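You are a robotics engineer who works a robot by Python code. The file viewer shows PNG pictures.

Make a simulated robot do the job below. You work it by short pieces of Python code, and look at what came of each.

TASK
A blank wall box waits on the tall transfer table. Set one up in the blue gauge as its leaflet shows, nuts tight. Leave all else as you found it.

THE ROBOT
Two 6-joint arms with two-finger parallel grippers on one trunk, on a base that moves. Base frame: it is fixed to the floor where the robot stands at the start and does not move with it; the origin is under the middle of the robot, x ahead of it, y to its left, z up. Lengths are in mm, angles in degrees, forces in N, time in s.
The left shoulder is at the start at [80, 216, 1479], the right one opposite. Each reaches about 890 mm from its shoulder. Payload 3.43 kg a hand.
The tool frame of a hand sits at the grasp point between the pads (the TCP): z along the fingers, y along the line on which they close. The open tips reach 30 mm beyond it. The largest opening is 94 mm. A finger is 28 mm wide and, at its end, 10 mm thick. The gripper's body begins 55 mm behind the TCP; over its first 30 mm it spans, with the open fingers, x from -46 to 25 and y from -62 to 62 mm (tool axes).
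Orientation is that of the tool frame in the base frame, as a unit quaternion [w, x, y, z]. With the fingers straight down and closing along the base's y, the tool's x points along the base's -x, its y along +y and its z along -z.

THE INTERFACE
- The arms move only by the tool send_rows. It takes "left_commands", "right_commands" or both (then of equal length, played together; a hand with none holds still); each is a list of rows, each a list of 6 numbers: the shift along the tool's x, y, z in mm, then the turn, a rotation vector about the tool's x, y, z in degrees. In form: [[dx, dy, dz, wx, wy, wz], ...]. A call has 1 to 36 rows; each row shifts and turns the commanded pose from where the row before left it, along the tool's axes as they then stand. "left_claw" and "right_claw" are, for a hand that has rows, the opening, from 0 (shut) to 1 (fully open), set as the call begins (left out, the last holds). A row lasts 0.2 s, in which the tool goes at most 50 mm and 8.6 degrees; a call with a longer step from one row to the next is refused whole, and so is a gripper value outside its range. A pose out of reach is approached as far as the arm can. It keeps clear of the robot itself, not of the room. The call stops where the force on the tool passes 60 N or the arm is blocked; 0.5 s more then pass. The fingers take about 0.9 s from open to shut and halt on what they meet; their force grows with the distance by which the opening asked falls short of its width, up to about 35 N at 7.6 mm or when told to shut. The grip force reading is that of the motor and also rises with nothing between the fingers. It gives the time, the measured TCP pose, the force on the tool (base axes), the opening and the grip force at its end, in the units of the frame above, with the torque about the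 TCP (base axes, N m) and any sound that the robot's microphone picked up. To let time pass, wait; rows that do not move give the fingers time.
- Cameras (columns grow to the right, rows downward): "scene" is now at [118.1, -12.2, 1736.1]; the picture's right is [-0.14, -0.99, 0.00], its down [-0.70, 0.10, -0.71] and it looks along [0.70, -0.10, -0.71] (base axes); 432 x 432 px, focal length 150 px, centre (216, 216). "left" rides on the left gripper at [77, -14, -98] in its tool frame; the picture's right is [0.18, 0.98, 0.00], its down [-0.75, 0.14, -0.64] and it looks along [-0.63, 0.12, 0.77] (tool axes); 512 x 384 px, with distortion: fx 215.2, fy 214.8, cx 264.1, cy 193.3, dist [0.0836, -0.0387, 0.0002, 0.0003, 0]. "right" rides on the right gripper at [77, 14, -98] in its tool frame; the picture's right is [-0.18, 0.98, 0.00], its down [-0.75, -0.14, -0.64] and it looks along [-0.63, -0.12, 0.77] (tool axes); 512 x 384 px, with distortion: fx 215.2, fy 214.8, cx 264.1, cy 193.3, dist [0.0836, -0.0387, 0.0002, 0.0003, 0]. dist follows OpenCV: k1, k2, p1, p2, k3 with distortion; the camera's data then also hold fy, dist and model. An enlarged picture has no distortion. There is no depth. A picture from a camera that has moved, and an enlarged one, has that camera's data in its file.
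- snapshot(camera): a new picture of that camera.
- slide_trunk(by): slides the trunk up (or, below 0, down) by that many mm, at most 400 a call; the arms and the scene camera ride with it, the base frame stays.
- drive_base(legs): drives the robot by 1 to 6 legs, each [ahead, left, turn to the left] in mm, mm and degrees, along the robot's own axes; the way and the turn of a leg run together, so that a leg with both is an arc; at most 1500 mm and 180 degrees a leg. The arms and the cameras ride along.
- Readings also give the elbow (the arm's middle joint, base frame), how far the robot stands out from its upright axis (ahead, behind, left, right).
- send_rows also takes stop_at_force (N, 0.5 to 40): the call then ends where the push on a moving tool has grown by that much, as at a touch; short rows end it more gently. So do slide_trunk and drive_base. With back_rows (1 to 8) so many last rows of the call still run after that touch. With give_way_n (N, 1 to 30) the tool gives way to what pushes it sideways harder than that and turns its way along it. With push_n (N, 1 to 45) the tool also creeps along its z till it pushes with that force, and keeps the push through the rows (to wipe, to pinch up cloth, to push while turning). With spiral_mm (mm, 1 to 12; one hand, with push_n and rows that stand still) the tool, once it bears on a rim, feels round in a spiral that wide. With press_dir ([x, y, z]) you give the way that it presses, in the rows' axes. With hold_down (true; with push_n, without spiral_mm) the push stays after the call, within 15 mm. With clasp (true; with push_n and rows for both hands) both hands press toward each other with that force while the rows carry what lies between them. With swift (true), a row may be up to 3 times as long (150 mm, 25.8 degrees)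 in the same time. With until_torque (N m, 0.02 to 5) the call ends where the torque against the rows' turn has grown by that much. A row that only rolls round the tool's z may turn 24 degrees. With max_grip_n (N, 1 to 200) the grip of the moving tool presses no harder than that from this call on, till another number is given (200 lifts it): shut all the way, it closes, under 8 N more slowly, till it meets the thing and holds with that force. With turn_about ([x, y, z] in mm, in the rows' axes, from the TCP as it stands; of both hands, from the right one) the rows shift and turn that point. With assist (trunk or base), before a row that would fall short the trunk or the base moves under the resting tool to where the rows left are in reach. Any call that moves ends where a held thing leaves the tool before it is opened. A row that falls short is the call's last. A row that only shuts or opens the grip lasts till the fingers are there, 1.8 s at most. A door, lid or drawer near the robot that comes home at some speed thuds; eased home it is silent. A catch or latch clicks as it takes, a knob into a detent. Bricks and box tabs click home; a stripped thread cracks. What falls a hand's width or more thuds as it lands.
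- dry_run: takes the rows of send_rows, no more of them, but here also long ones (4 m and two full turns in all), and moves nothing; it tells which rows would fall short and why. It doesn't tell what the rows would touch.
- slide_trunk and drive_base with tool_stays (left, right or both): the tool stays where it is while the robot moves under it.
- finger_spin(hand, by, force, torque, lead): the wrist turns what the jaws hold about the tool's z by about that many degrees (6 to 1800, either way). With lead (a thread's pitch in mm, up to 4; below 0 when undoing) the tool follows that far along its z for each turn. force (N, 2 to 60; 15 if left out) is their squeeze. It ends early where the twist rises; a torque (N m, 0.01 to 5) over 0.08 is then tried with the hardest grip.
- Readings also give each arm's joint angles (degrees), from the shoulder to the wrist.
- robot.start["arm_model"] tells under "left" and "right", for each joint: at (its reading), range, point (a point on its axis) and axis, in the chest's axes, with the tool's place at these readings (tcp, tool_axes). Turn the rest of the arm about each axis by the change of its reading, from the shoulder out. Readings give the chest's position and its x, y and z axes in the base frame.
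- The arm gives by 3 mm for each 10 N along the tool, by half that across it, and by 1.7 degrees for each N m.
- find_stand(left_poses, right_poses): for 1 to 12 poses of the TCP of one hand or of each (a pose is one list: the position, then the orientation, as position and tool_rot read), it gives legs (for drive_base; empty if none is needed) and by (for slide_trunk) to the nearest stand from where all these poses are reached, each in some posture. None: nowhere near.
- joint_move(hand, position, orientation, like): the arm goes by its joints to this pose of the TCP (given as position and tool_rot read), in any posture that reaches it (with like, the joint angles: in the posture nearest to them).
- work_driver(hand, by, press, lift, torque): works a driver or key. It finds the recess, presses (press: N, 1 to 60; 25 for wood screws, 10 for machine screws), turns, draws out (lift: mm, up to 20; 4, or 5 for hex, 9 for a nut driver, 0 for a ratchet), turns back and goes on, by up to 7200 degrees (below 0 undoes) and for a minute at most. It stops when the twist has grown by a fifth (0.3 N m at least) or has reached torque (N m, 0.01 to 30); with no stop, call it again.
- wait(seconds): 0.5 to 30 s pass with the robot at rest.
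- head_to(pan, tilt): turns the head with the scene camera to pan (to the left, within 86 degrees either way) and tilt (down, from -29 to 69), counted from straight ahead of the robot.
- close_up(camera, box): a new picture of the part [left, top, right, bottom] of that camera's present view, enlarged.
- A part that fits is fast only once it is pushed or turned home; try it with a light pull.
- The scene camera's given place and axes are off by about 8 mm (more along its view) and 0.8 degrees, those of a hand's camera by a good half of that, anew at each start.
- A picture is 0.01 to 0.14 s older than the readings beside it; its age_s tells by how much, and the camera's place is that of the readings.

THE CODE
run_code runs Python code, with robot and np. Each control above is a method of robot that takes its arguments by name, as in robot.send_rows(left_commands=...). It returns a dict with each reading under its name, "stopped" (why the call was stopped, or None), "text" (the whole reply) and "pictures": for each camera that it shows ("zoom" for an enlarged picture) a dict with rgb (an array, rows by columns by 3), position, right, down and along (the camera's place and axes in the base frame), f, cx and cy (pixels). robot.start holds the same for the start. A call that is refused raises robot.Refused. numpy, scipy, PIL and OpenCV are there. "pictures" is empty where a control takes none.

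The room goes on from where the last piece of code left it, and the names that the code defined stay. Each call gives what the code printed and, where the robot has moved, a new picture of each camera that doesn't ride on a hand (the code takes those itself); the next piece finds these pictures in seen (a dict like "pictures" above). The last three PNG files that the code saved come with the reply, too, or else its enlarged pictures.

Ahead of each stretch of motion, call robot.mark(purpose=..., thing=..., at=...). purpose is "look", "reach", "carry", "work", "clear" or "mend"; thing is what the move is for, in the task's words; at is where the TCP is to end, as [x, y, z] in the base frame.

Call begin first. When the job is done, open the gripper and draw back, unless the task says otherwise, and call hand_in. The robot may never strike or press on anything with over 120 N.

Request:
begin()

```text
The code runs in /workdir/runs/start0.
t: 0.0
left_position: [567.3, 142.9, 1000.4]
left_tool_rot: [0.0, 0.0, 1.0, 0.001]
left_contact_force: [0.3, -0.4, -0.1]
left_wrist_torque: [0.0, 0.0, -0.01]
left_gripper_width: 93.9
left_gripper_force: 0.0
left_joint angles: [-8.3, 23.1, 0.0, 81.7, 0.0, -104.8, 8.3]
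left_elbow: [253.9, 190.5, 1158.1]
right_position: [378.7, -264.4, 999.6]
right_tool_rot: [0.0, 0.0, 1.0, 0.0]
right_contact_force: [0.4, 0.7, -0.9]
right_wrist_torque: [-0.01, 0.02, 0.01]
right_gripper_width: 94.1
right_gripper_force: 0.2
right_joint angles: [9.2, -6.7, 0.0, 119.8, 0.0, -113.1, -9.2]
right_elbow: [73.7, -216.6, 1118.8]
trunk travel left (down, up): [-810.0, 30.0]
robot x, y, heading: [-4.4, -0.0, 0.1]
stands out: [614.0, 332.0, 304.0, 326.0]
chest position: [-0.2, -0.4, 1479.3]
chest axes: [[1.0, 0.0, -0.0002], [0.0, 1.0, 0.0], [0.0002, 0.0, 1.0]]
head pan, tilt: [-7.9, 45.1]
at 0 s; pictures: scene
```

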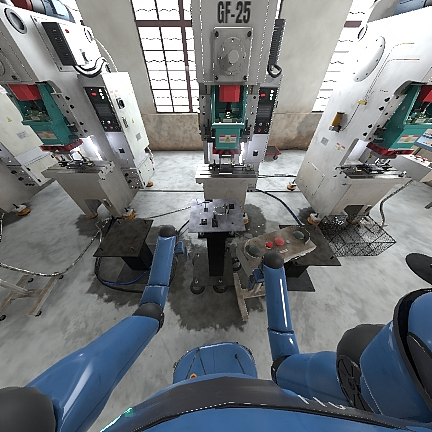

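```python
print(robot.start.keys())
print(robot.start['arm_model'])
r=robot.close_up(camera='scene',box=[180,180,260,260])
from PIL import Image
Image.fromarray(r['pictures']['zoom']['rgb']).save('a.png')
print({k:v for k,v in r['pictures']['zoom'].items() if k!='rgb'}, r['pictures']['zoom']['rgb'].shape)
for c in ['left','right']:
    r=robot.snapshot(camera=c)
    Image.fromarray(r['pictures'][c]['rgb']).save(c+'.png')
    print({k:v for k,v in r['pictures'][c].items() if k!='rgb'})
```

```text
dict_keys(['stopped', 'text', 't', 'left_position', 'left_tool_rot', 'left_contact_force', 'left_wrist_torque', 'left_gripper_width', 'left_gripper_force', 'left_joint angles', 'left_elbow', 'right_position', 'right_tool_rot', 'right_contact_force', 'right_wrist_torque', 'right_gripper_width', 'right_gripper_force', 'right_joint angles', 'right_elbow', 'trunk travel left (down, up)', 'robot x, y, heading', 'stands out', 'chest position', 'chest axes', 'head pan, tilt', 'pictures', 'arm_model'])
{'left': {'at': [-8.28, 23.07, 0.0, 81.7, 0.0, -104.77, 8.28], 'range': [[-107.0, 107.0], [-66.0, 124.0], [0.0, 0.0], [2.0, 147.0], [-164.0, 164.0], [-115.0, 115.0], [-172.0, 172.0]], 'point': [[79.7, 215.7, 102.1], [79.7, 215.7, 0.2], [121.9, 209.5, -99.8], [254.0, 190.3, -318.7], [360.6, 174.8, -328.5], [567.2, 144.7, -273.4], [567.2, 144.7, -343.4]], 'axis': [[-0.0002, 0.0, 1.0], [-0.1441, -0.9896, 0.0], [0.0, 0.0, 0.0], [-0.1441, -0.9896, 0.0], [-0.9568, 0.1393, -0.2552], [-0.1441, -0.9896, -0.0001], [-0.0002, 0.0, 1.0]], 'slides': [False, False, False, False, False, False, False], 'tcp': [567.2, 144.7, -478.4], 'tool_axes': [[-1.0, 0.0, -0.0002], [0.0, 1.0, 0.0], [0.0002, 0.0, -1.0]]}, 'right': {'at': [9.2, -6.69, 0.0, 119.77, 0.0, -113.08, -9.2], 'range': [[-107.0, 107.0], [-66.0,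 124.0], [0.0, 0.0], [2.0, 147.0], [-164.0, 164.0], [-115.0, 115.0], [-172.0, 172.0]], 'point': [[79.7, -215.6, 102.1], [79.7, -215.6, 0.2], [67.2, -213.6, -107.8], [74.4, -214.7, -364.1], [181.0, -232.0, -358.2], [377.1, -263.8, -273.5], [377.1, -263.8, -343.5]], 'axis': [[0.0002, 0.0, -1.0], [-0.1599, -0.9871, 0.0], [0.0, 0.0, 0.0], [-0.1599, -0.9871, 0.0], [0.908, -0.1471, 0.3923], [-0.1599, -0.9871, 0.0], [0.0002, -0.0001, -1.0]], 'slides': [False, False, False, False, False, False, False], 'tcp': [377.1, -263.8, -478.5], 'tool_axes': [[-1.0, 0.0, -0.0002], [0.0, 1.0, -0.0001], [0.0002, -0.0001, -1.0]]}}
{'position': array([ 118.1,  -12.2, 1736.1]), 'right': array([-0.1377, -0.9905,  0.    ]), 'down': array([-0.7022,  0.0976, -0.7053]), 'along': array([ 0.6986, -0.0971, -0.7089]), 'f': 812.0, 'cx': 194.4, 'cy': 194.4, 'age_s': 0.043} (432, 432, 3)
{'position': array([ 490.1,  128.2, 1096.7]), 'right': array([-1.837e-01,  9.830e-01,  5.000e-04]), 'down': array([0.7546, 0.1407, 0.6409]), 'along': array([ 0.63  ,  0.1181, -0.7676]), 'f': 215.2, 'cx': 264.1, 'cy': 193.3, 'fy': 214.8, 'dist': array([ 0.0836, -0.0387,  0.0002,  0.0003,  0.    ]), 'model': 'radial', 'age_s': 0.026}
{'position': array([ 300.8, -248.5, 1098.8]), 'right': array([ 1.843e-01,  9.829e-01, -6.000e-04]), 'down': array([ 0.7535, -0.1409,  0.6422]), 'along': array([ 0.6311, -0.1188, -0.7665]), 'f': 215.2, 'cx': 264.1, 'cy': 193.3, 'fy': 214.8, 'dist': array([ 0.0836, -0.0387,  0.0002,  0.0003,  0.    ]), 'model': 'radial', 'age_s': 0.019}
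at 0 s; pictures: a.png, left.png, right.png
```

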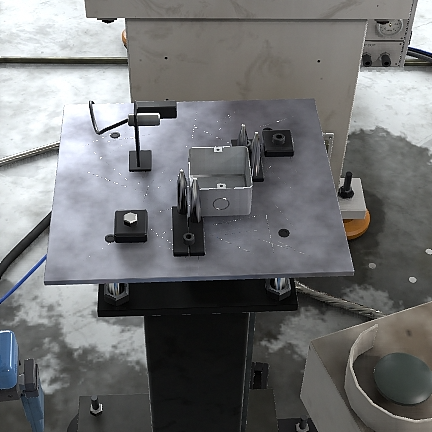

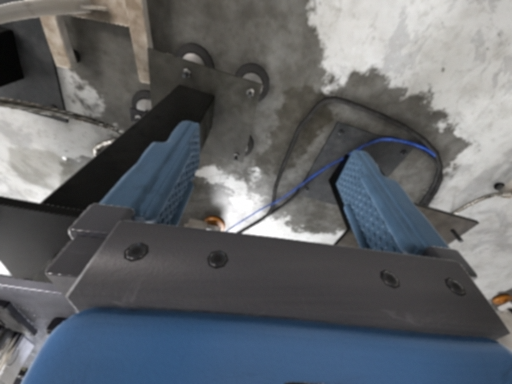

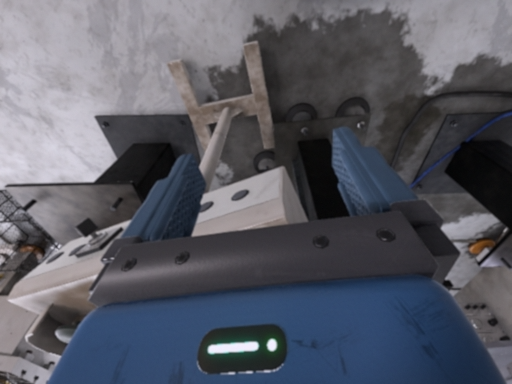

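```python
def zoom(box,name='z.png',cam='scene',size=None):
    r=robot.close_up(camera=cam,box=list(box))
    p=r['pictures']['zoom']
    im=Image.fromarray(p['rgb'])
    if size: im=im.resize((size,int(size*im.height/im.width)),Image.LANCZOS)
    if name: im.save(name)
    return p
def mosaic(box,n,name,cam='scene'):
    l,t,rr,b=box
    w=(rr-l)/n[0];h=(b-t)/n[1]
    rows=[]
    for j in range(n[1]):
        rows.append(np.hstack([zoom([l+i*w,t+j*h,l+(i+1)*w,t+(j+1)*h],None,cam)['rgb'] for i in range(n[0])]))
    Image.fromarray(np.vstack(rows)).save(name)
mosaic([0,0,432,432],(3,3),'m.png')
mosaic([144,100,304,260],(3,3),'m2.png')
```

```text
at 0 s; pictures: m.png, m2.png
```

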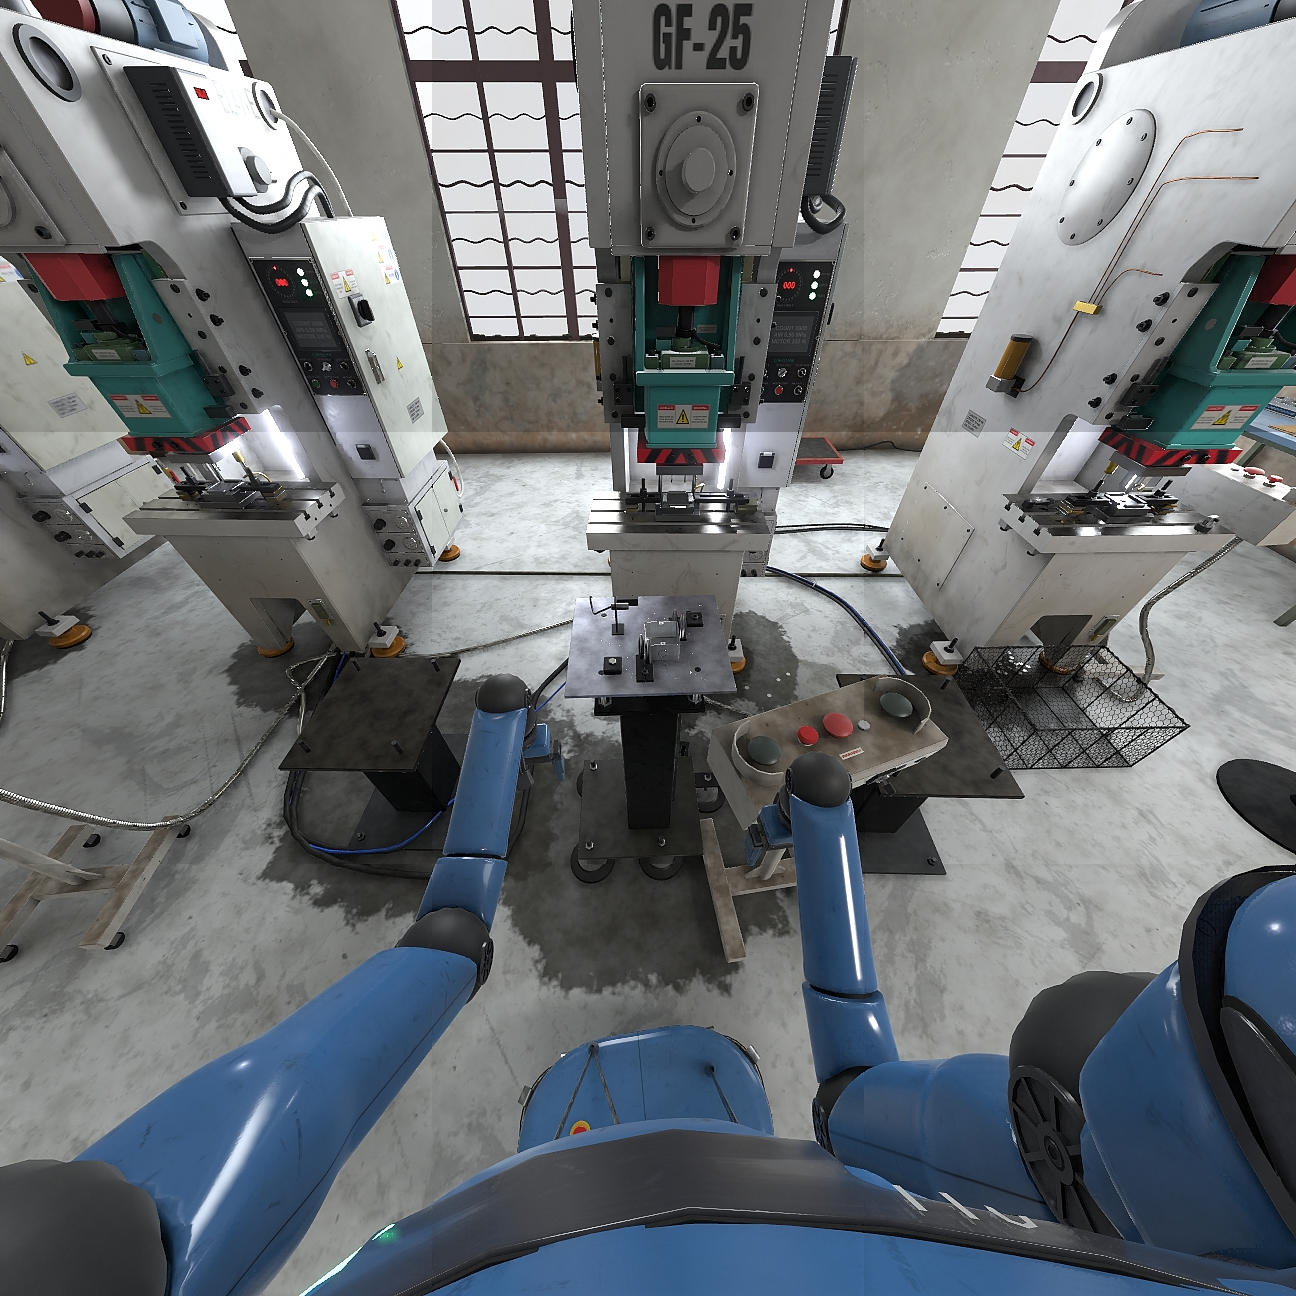

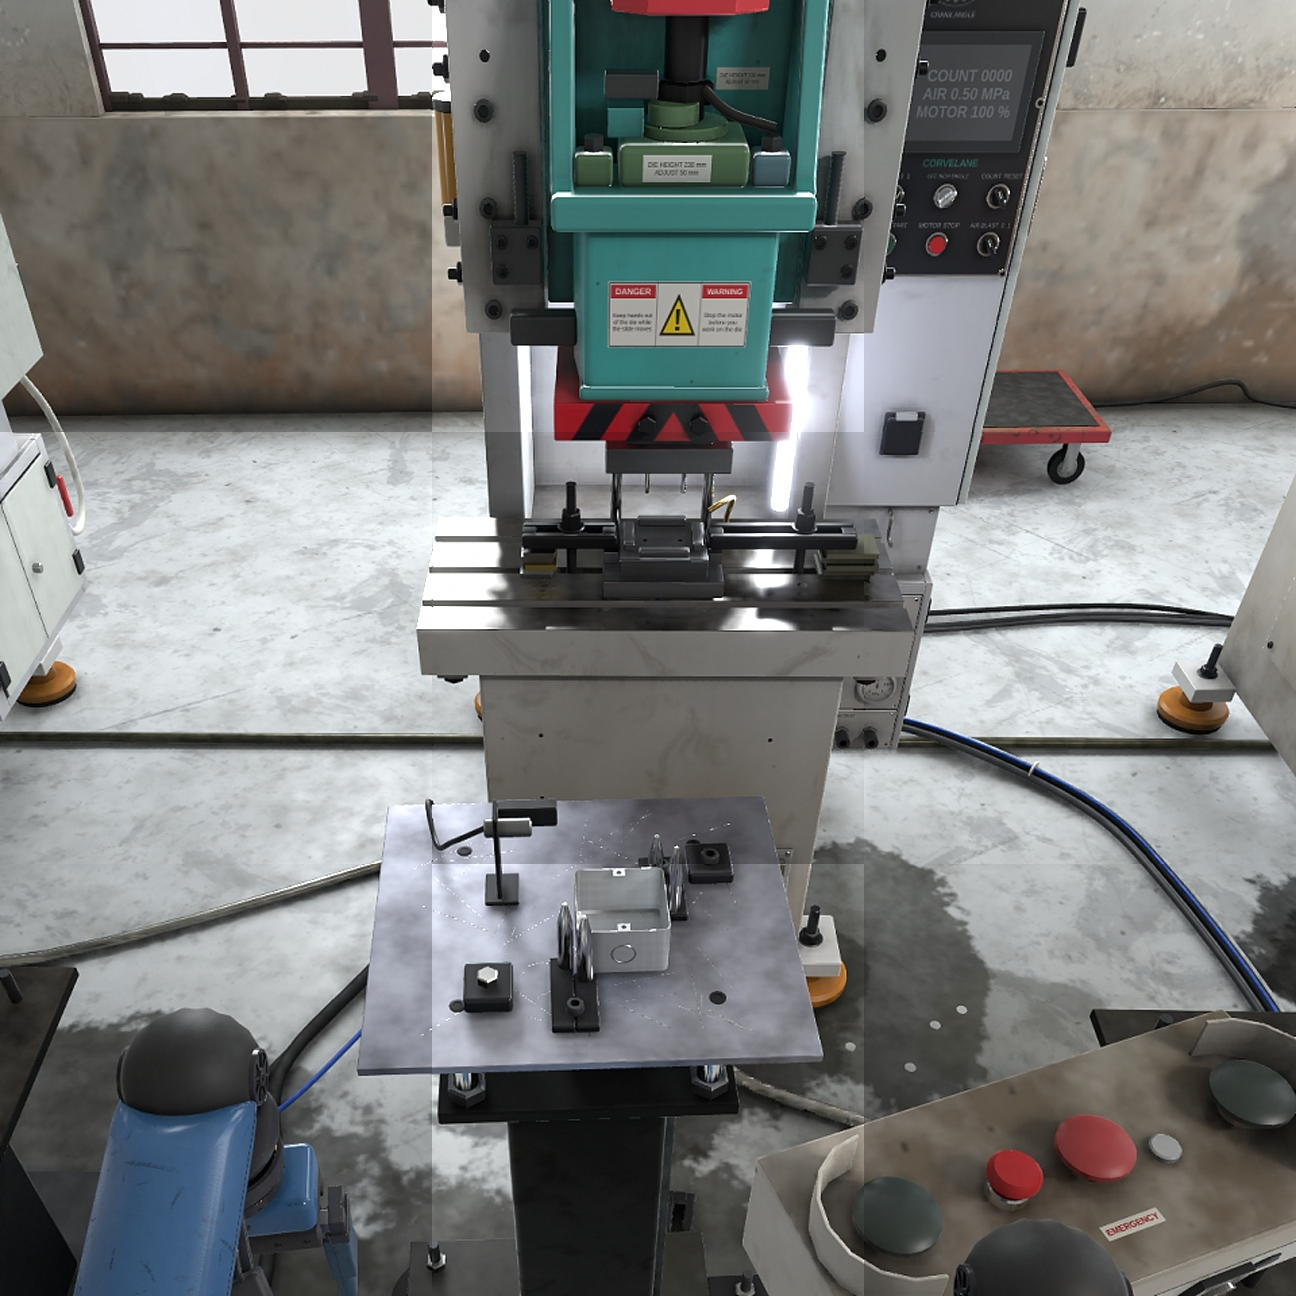

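```python
robot.mark(purpose='look',thing='blue gauge',at=[378.7,-264.4,999.6])
r=robot.head_to(pan=-80,tilt=25)
print(r['text'])
mosaic([0,0,432,432],(3,3),'m.png')
```

```text
t: 1.8
left_position: [567.3, 142.9, 1000.4]
left_tool_rot: [0.0, 0.0, 1.0, 0.001]
left_contact_force: [-0.5, 0.1, 0.5]
left_wrist_torque: [-0.03, 0.0, 0.0]
left_gripper_width: 93.9
left_gripper_force: 0.1
left_joint angles: [-8.3, 23.1, 0.0, 81.7, 0.0, -104.8, 8.3]
left_elbow: [253.9, 190.5, 1158.1]
right_position: [378.7, -264.4, 999.7]
right_tool_rot: [0.0, 0.0, 1.0, 0.0]
right_contact_force: [0.0, 0.0, 0.5]
right_wrist_torque: [0.02, 0.0, -0.02]
right_gripper_width: 94.1
right_gripper_force: 0.0
right_joint angles: [9.2, -6.7, 0.0, 119.8, 0.0, -113.1, -9.2]
right_elbow: [73.7, -216.6, 1118.8]
trunk travel left (down, up): [-810.0, 30.0]
robot x, y, heading: [-4.4, -0.0, 0.1]
stands out: [614.0, 332.0, 304.0, 326.0]
chest position: [-0.2, -0.4, 1479.3]
chest axes: [[1.0, 0.0, -0.0002], [0.0, 1.0, 0.0], [0.0002, 0.0, 1.0]]
head pan, tilt: [-80.0, 25.1]
at 2 s; pictures: scene, m.png
```

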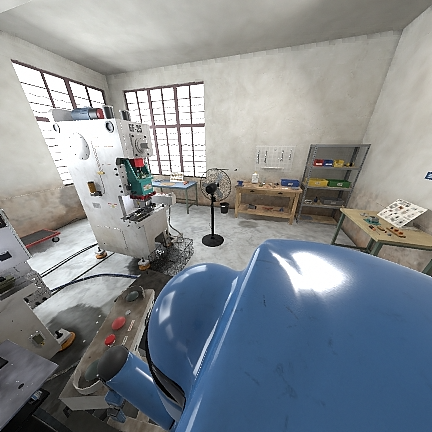

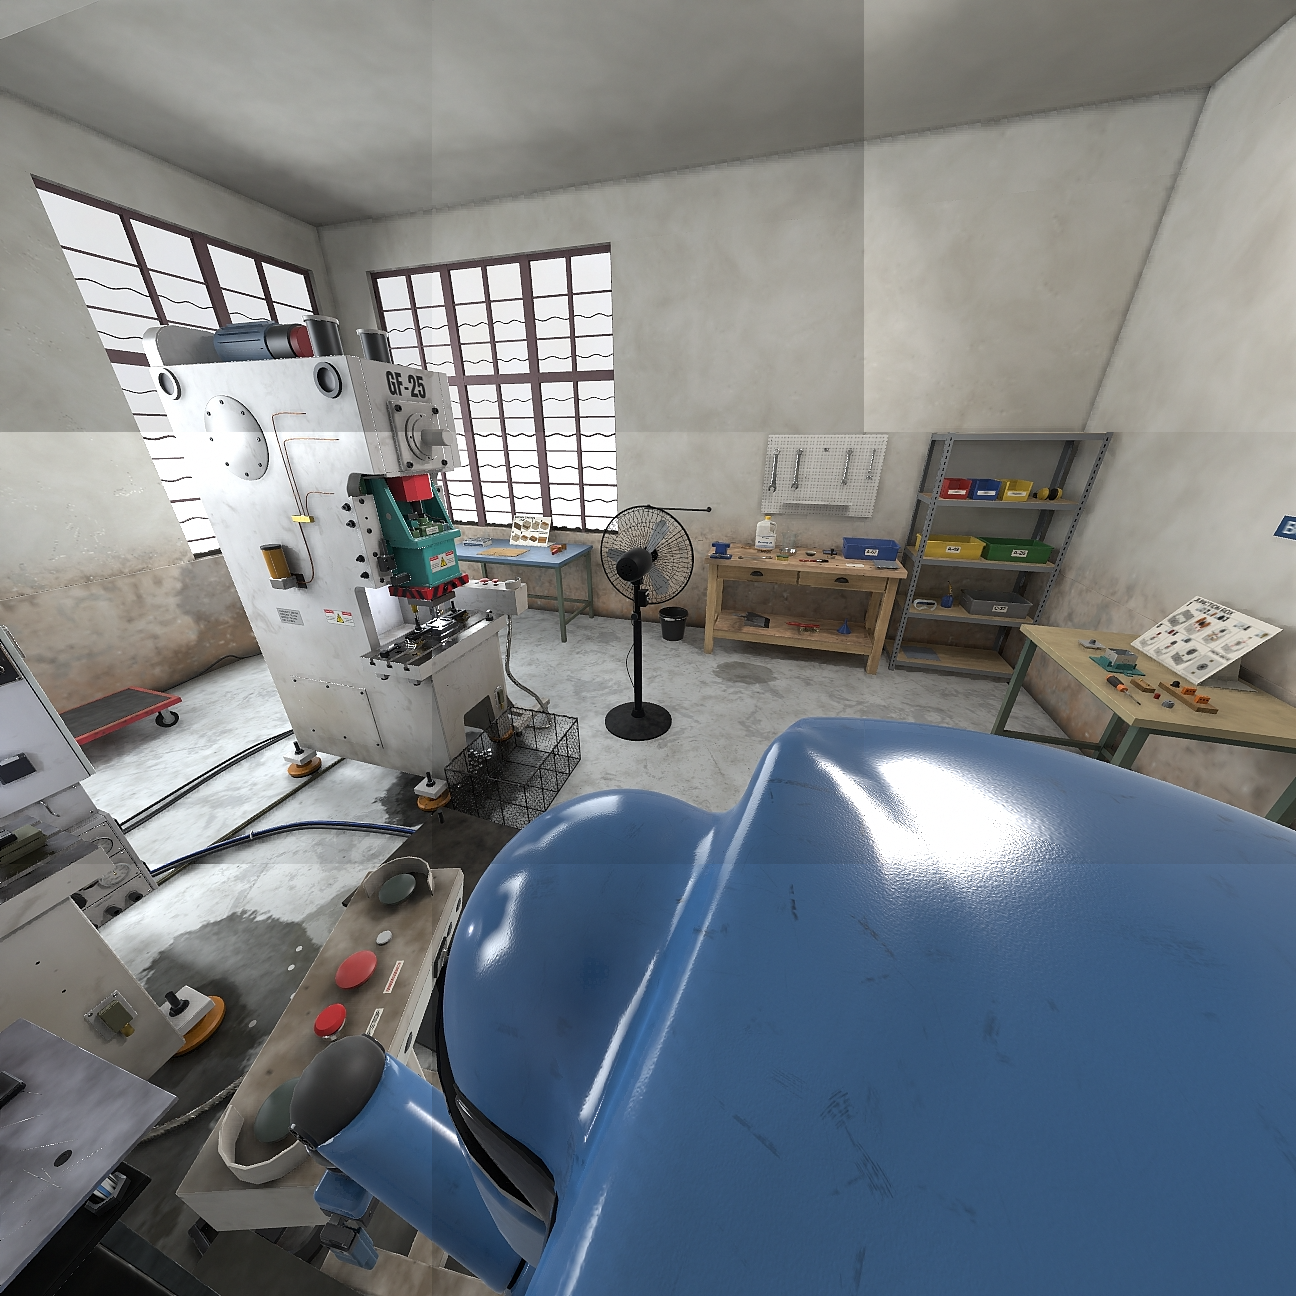

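```python
zoom([355,185,432,262],'a.png',size=1000)
zoom([148,160,203,215],'b.png',size=900)
zoom([230,150,310,230],'c.png',size=900)
```

```text
at 2 s; pictures: a.png, b.png, c.png
```

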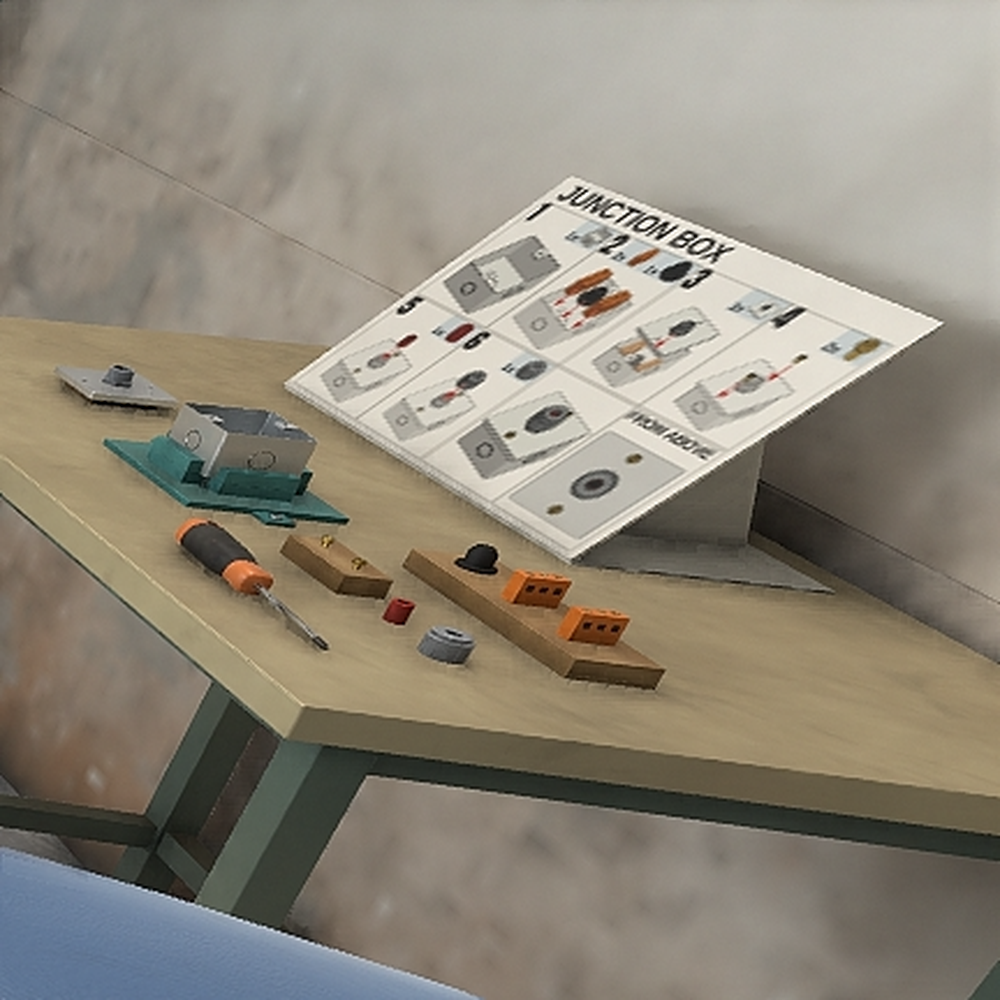

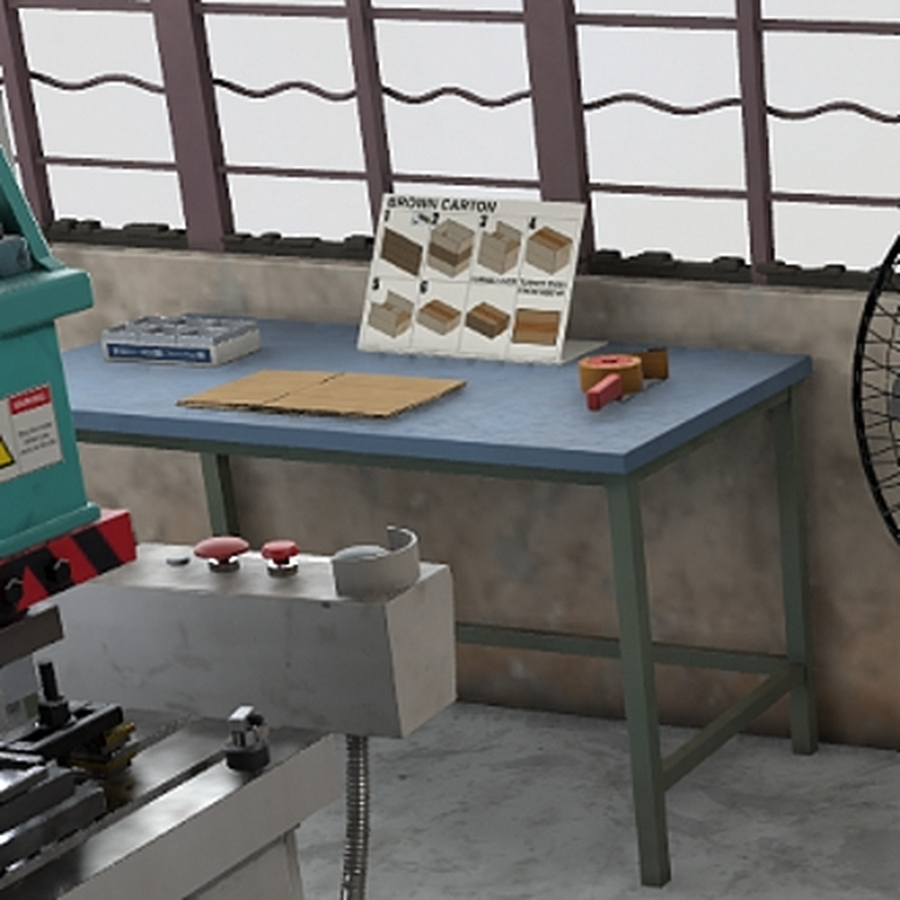

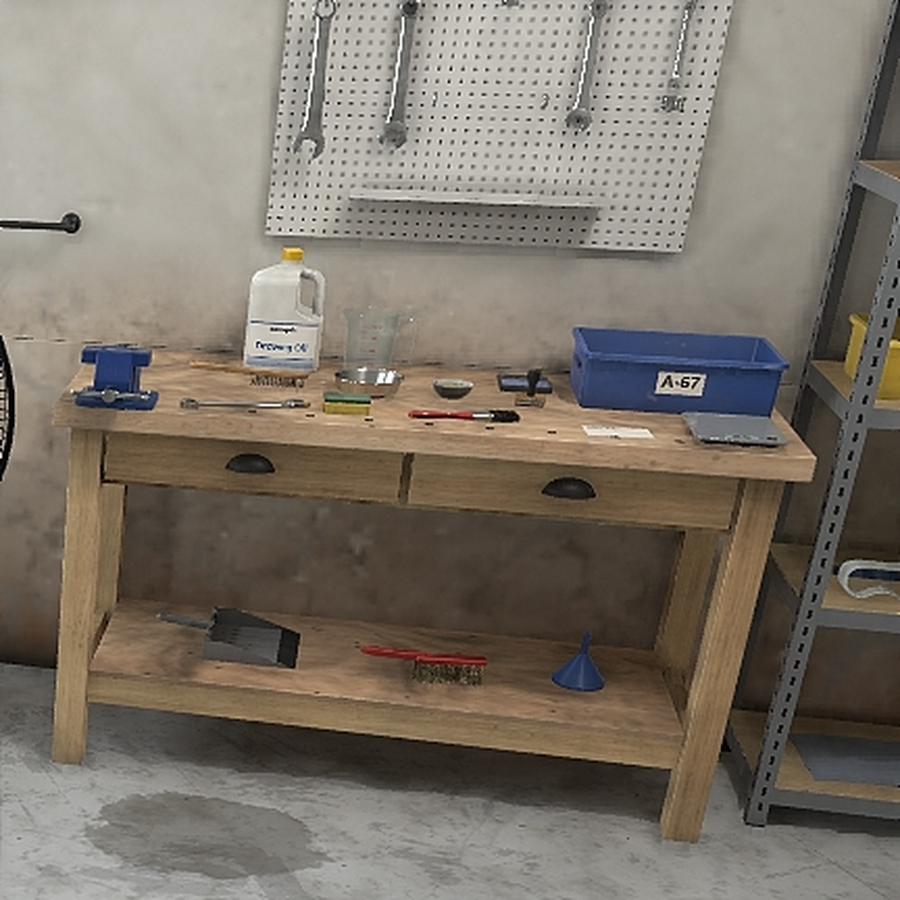

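```python
views={}
views['R']=robot.snapshot(camera='scene')['pictures']['scene']
r=robot.head_to(pan=86,tilt=22)
views['L']=robot.snapshot(camera='scene')['pictures']['scene']
mosaic([0,0,432,432],(3,3),'m.png')
```

```text
at 5 s; pictures: scene, m.png
```

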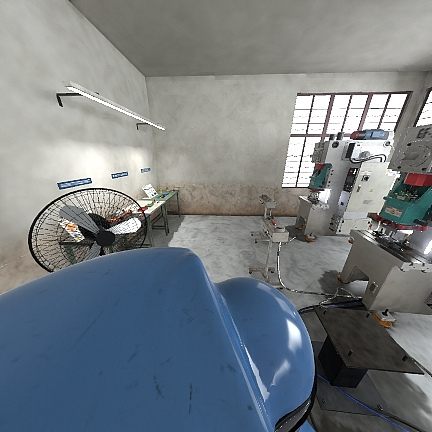

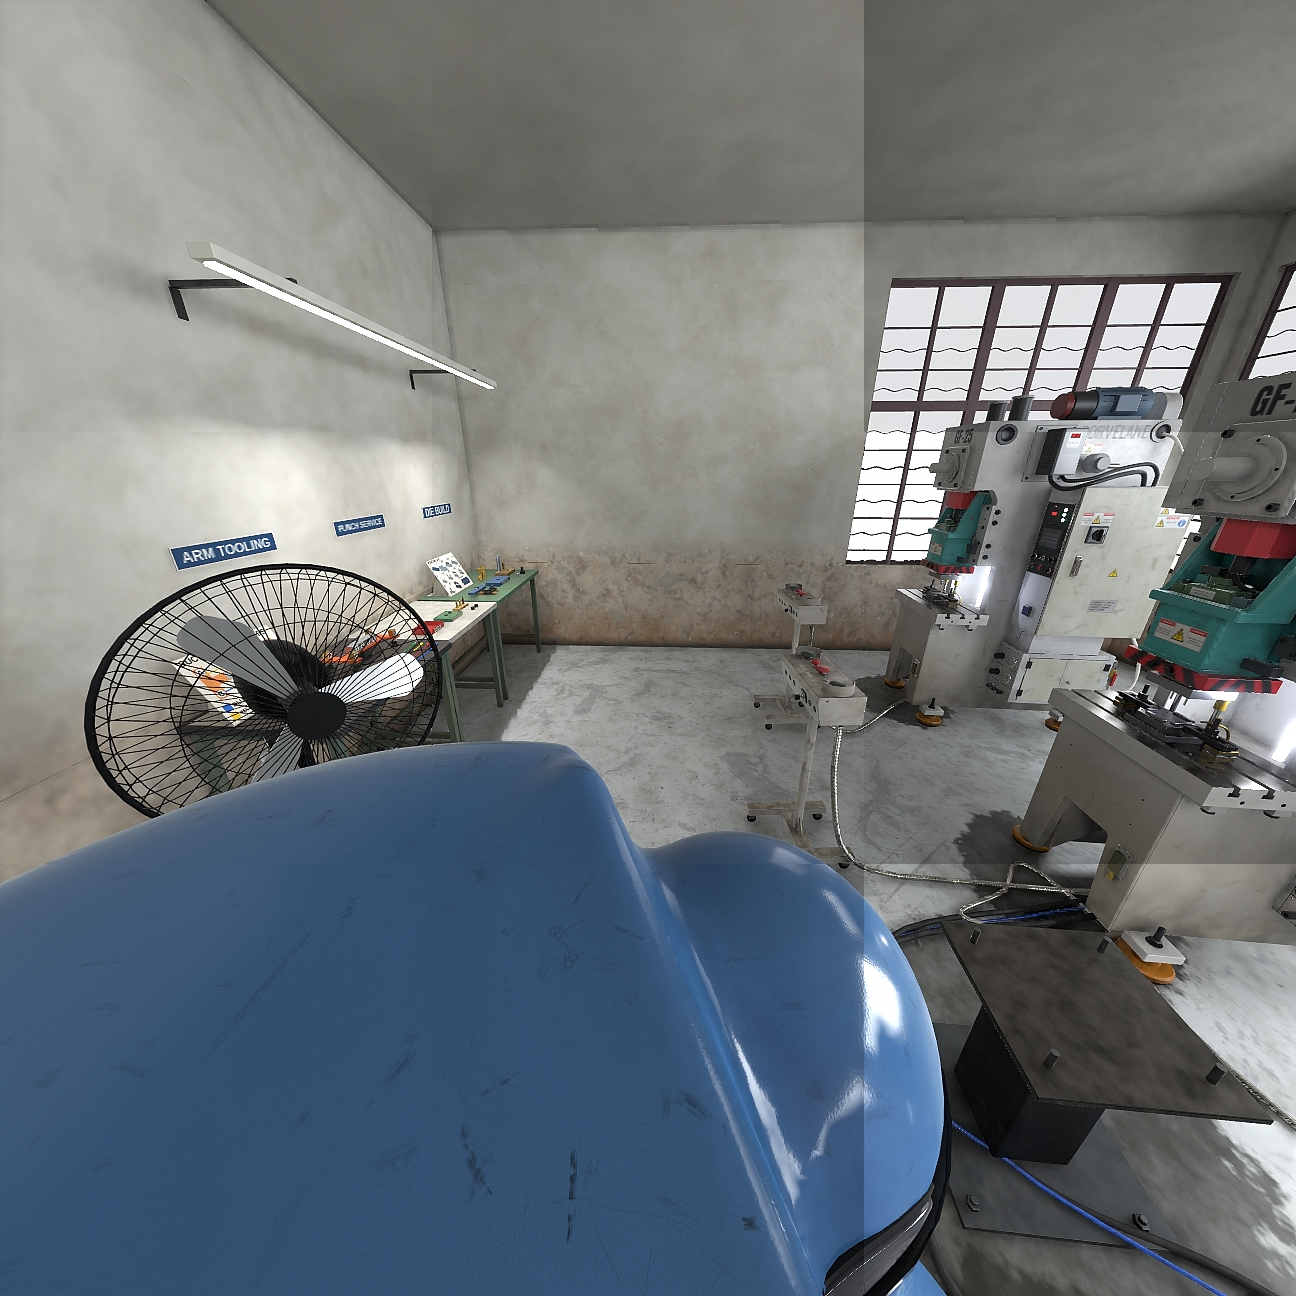

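```python
zoom([135,170,185,220],'a.png',size=1000)
zoom([100,180,160,240],'b.png',size=900)
zoom([50,195,120,265],'c.png',size=900)
```

```text
at 5 s; pictures: a.png, b.png, c.png
```

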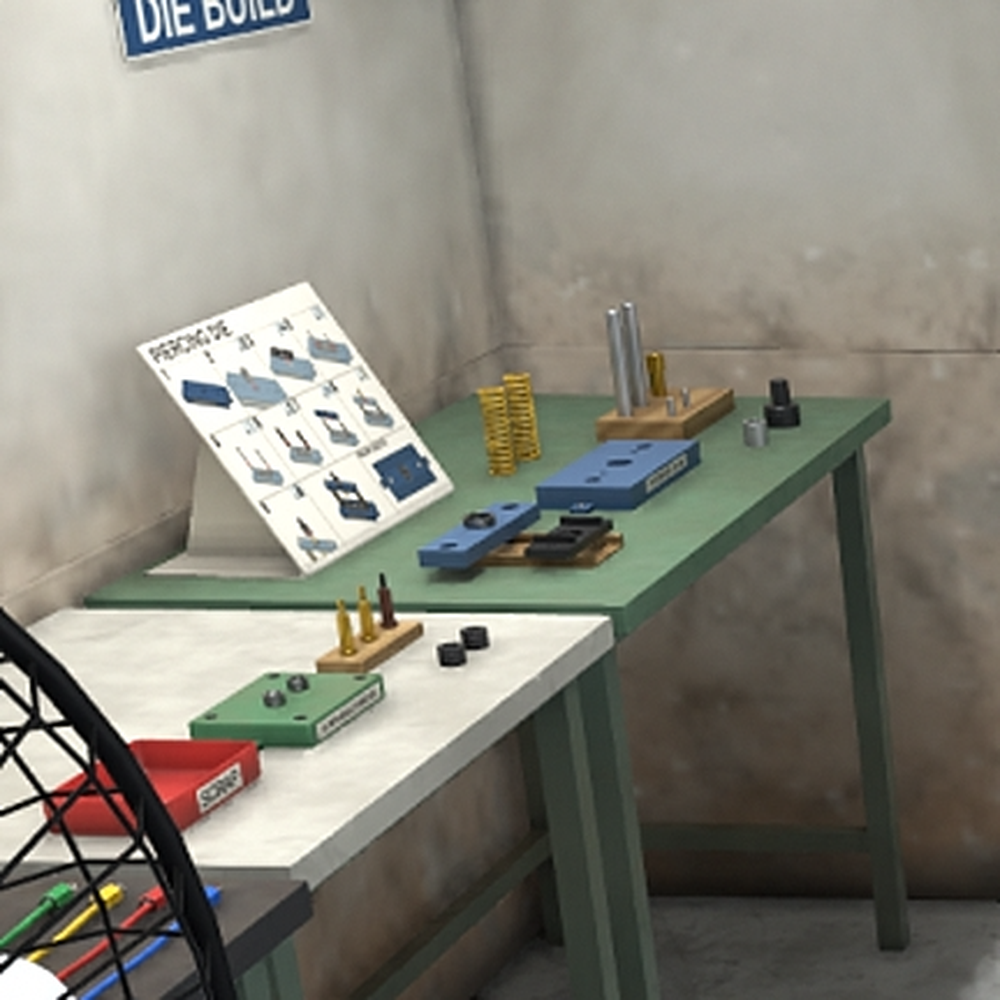

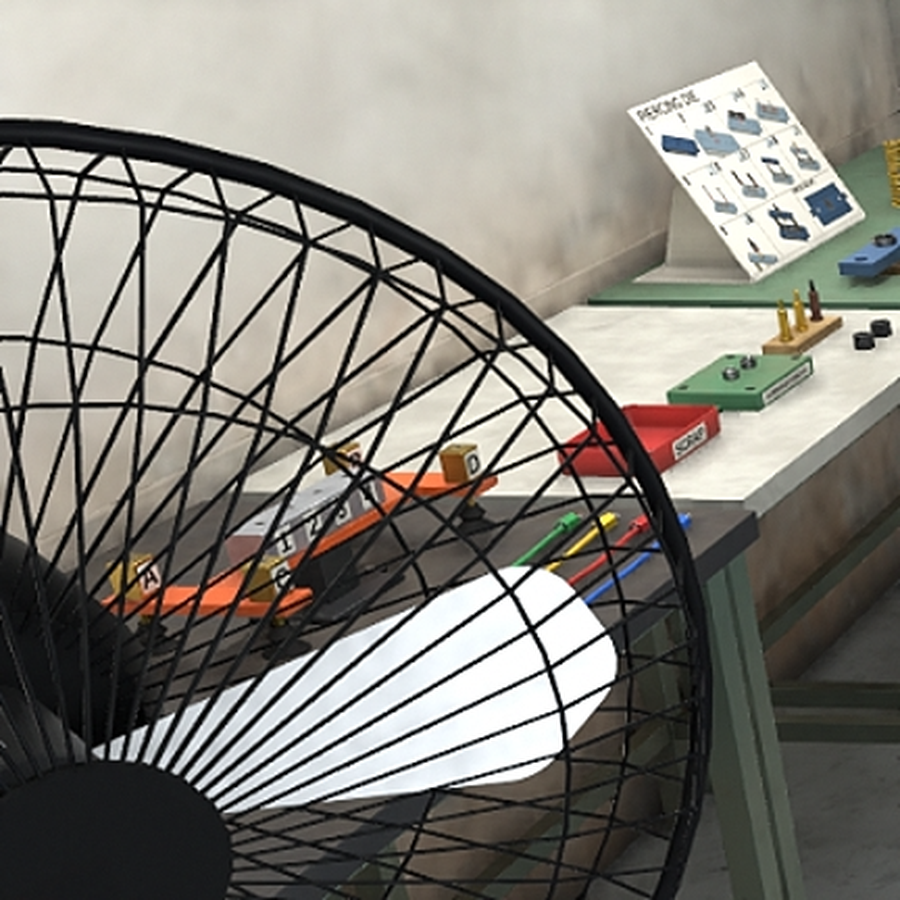

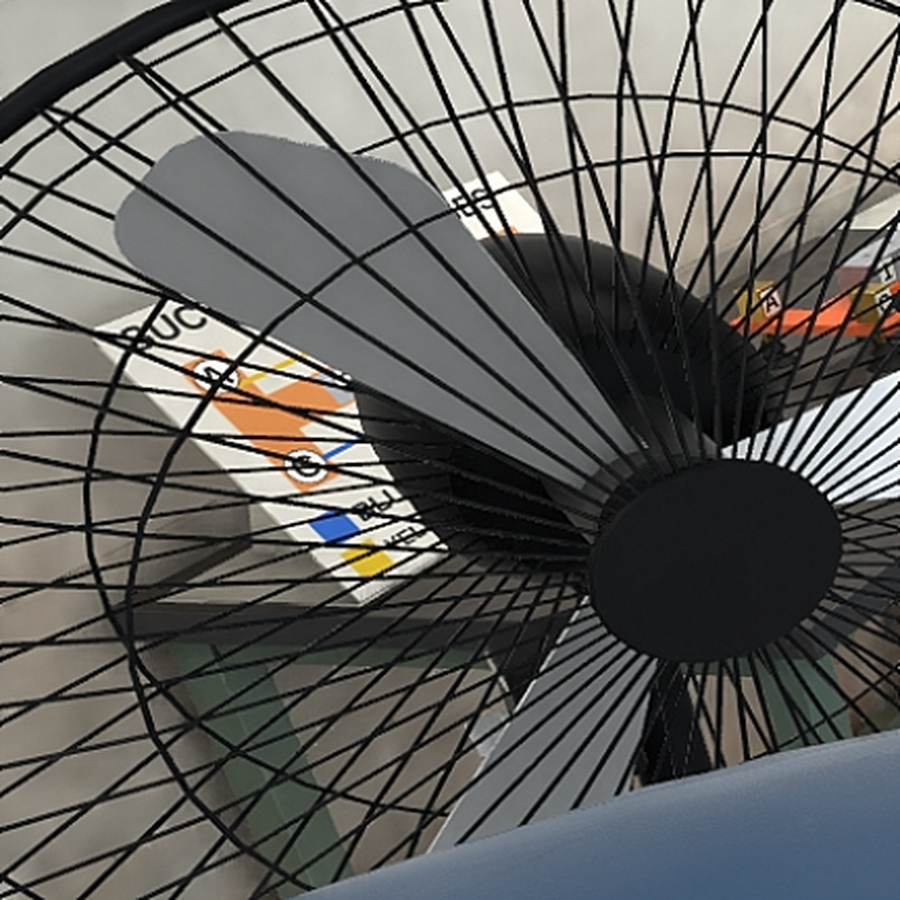

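```python
import cv2
from scipy.spatial.transform import Rotation as Rot
np.set_printoptions(precision=2,suppress=True,linewidth=160)
def ray(p,u,v):
    if 'dist' in p and p.get('dist') is not None:
        K=np.array([[p['f'],0,p['cx']],[0,p['fy'],p['cy']],[0,0,1]])
        x,y=cv2.undistortPoints(np.array([[[u,v]]],float),K,np.array(p['dist'],float))[0,0]
    else:
        x=(u-p['cx'])/p['f'];y=(v-p['cy'])/p.get('fy',p['f'])
    d=np.array(p['along'])+x*np.array(p['right'])+y*np.array(p['down'])
    return np.array(p['position'],float),d/np.linalg.norm(d)
def onz(p,u,v,z):
    o,d=ray(p,u,v);return o+d*(z-o[2])/d[2]
def tri(rays):
    A=np.zeros((3,3));b=np.zeros(3)
    for o,d in rays:
        M=np.eye(3)-np.outer(d,d);A+=M;b+=M@o
    x=np.linalg.solve(A,b)
    return x,[round(float(np.linalg.norm(np.cross(x-o,d))),2) for o,d in rays]
def proj(p,X):
    X=np.atleast_2d(np.array(X,float))-np.array(p['position'])
    c=np.stack([X@p['right'],X@p['down'],X@p['along']],1)
    if 'dist' in p and p.get('dist') is not None:
        K=np.array([[p['f'],0,p['cx']],[0,p['fy'],p['cy']],[0,0,1]])
        return cv2.projectPoints(c,np.zeros(3),np.zeros(3),K,np.array(p['dist'],float))[0][:,0]
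    return np.stack([p['cx']+p['f']*c[:,0]/c[:,2],p['cy']+p.get('fy',p['f'])*c[:,1]/c[:,2]],1)
S0=robot.start['pictures']['scene']
print(views['R']['position'],views['L']['position'])
print(tri([ray(S0,144+822*160/1296,100+1056*160/1296),ray(views['R'],176/3,1097/3)]))
robot.mark(purpose='look',thing='blank wall box',at=[567.3,142.9,1000.4])
r=robot.head_to(pan=-8,tilt=45)
zb=zoom([204,196,240,232],'a.png',size=1080)
zt=zoom([184,184,252,252],'b.png',size=1080)
lp=robot.snapshot(camera='left')['pictures']['left']
zl=zoom([0,180,150,384],'c.png',cam='left')
print({k:v for k,v in zb.items() if k!='rgb'})
```

```text
[  48.  -100.1 1769.8] [  37.6  102.2 1775.4]
(array([ 645.42, -258.13, 1059.15]), [0.13, 0.13])
{'position': array([ 118.2,  -12.3, 1736.2]), 'right': array([-0.14, -0.99,  0.  ]), 'down': array([-0.7 ,  0.1 , -0.71]), 'along': array([ 0.7 , -0.1 , -0.71]), 'f': 1804.5, 'cx': 144.0, 'cy': 240.0, 'age_s': 0.019}
at 7 s; pictures: scene, a.png, b.png, c.png
```

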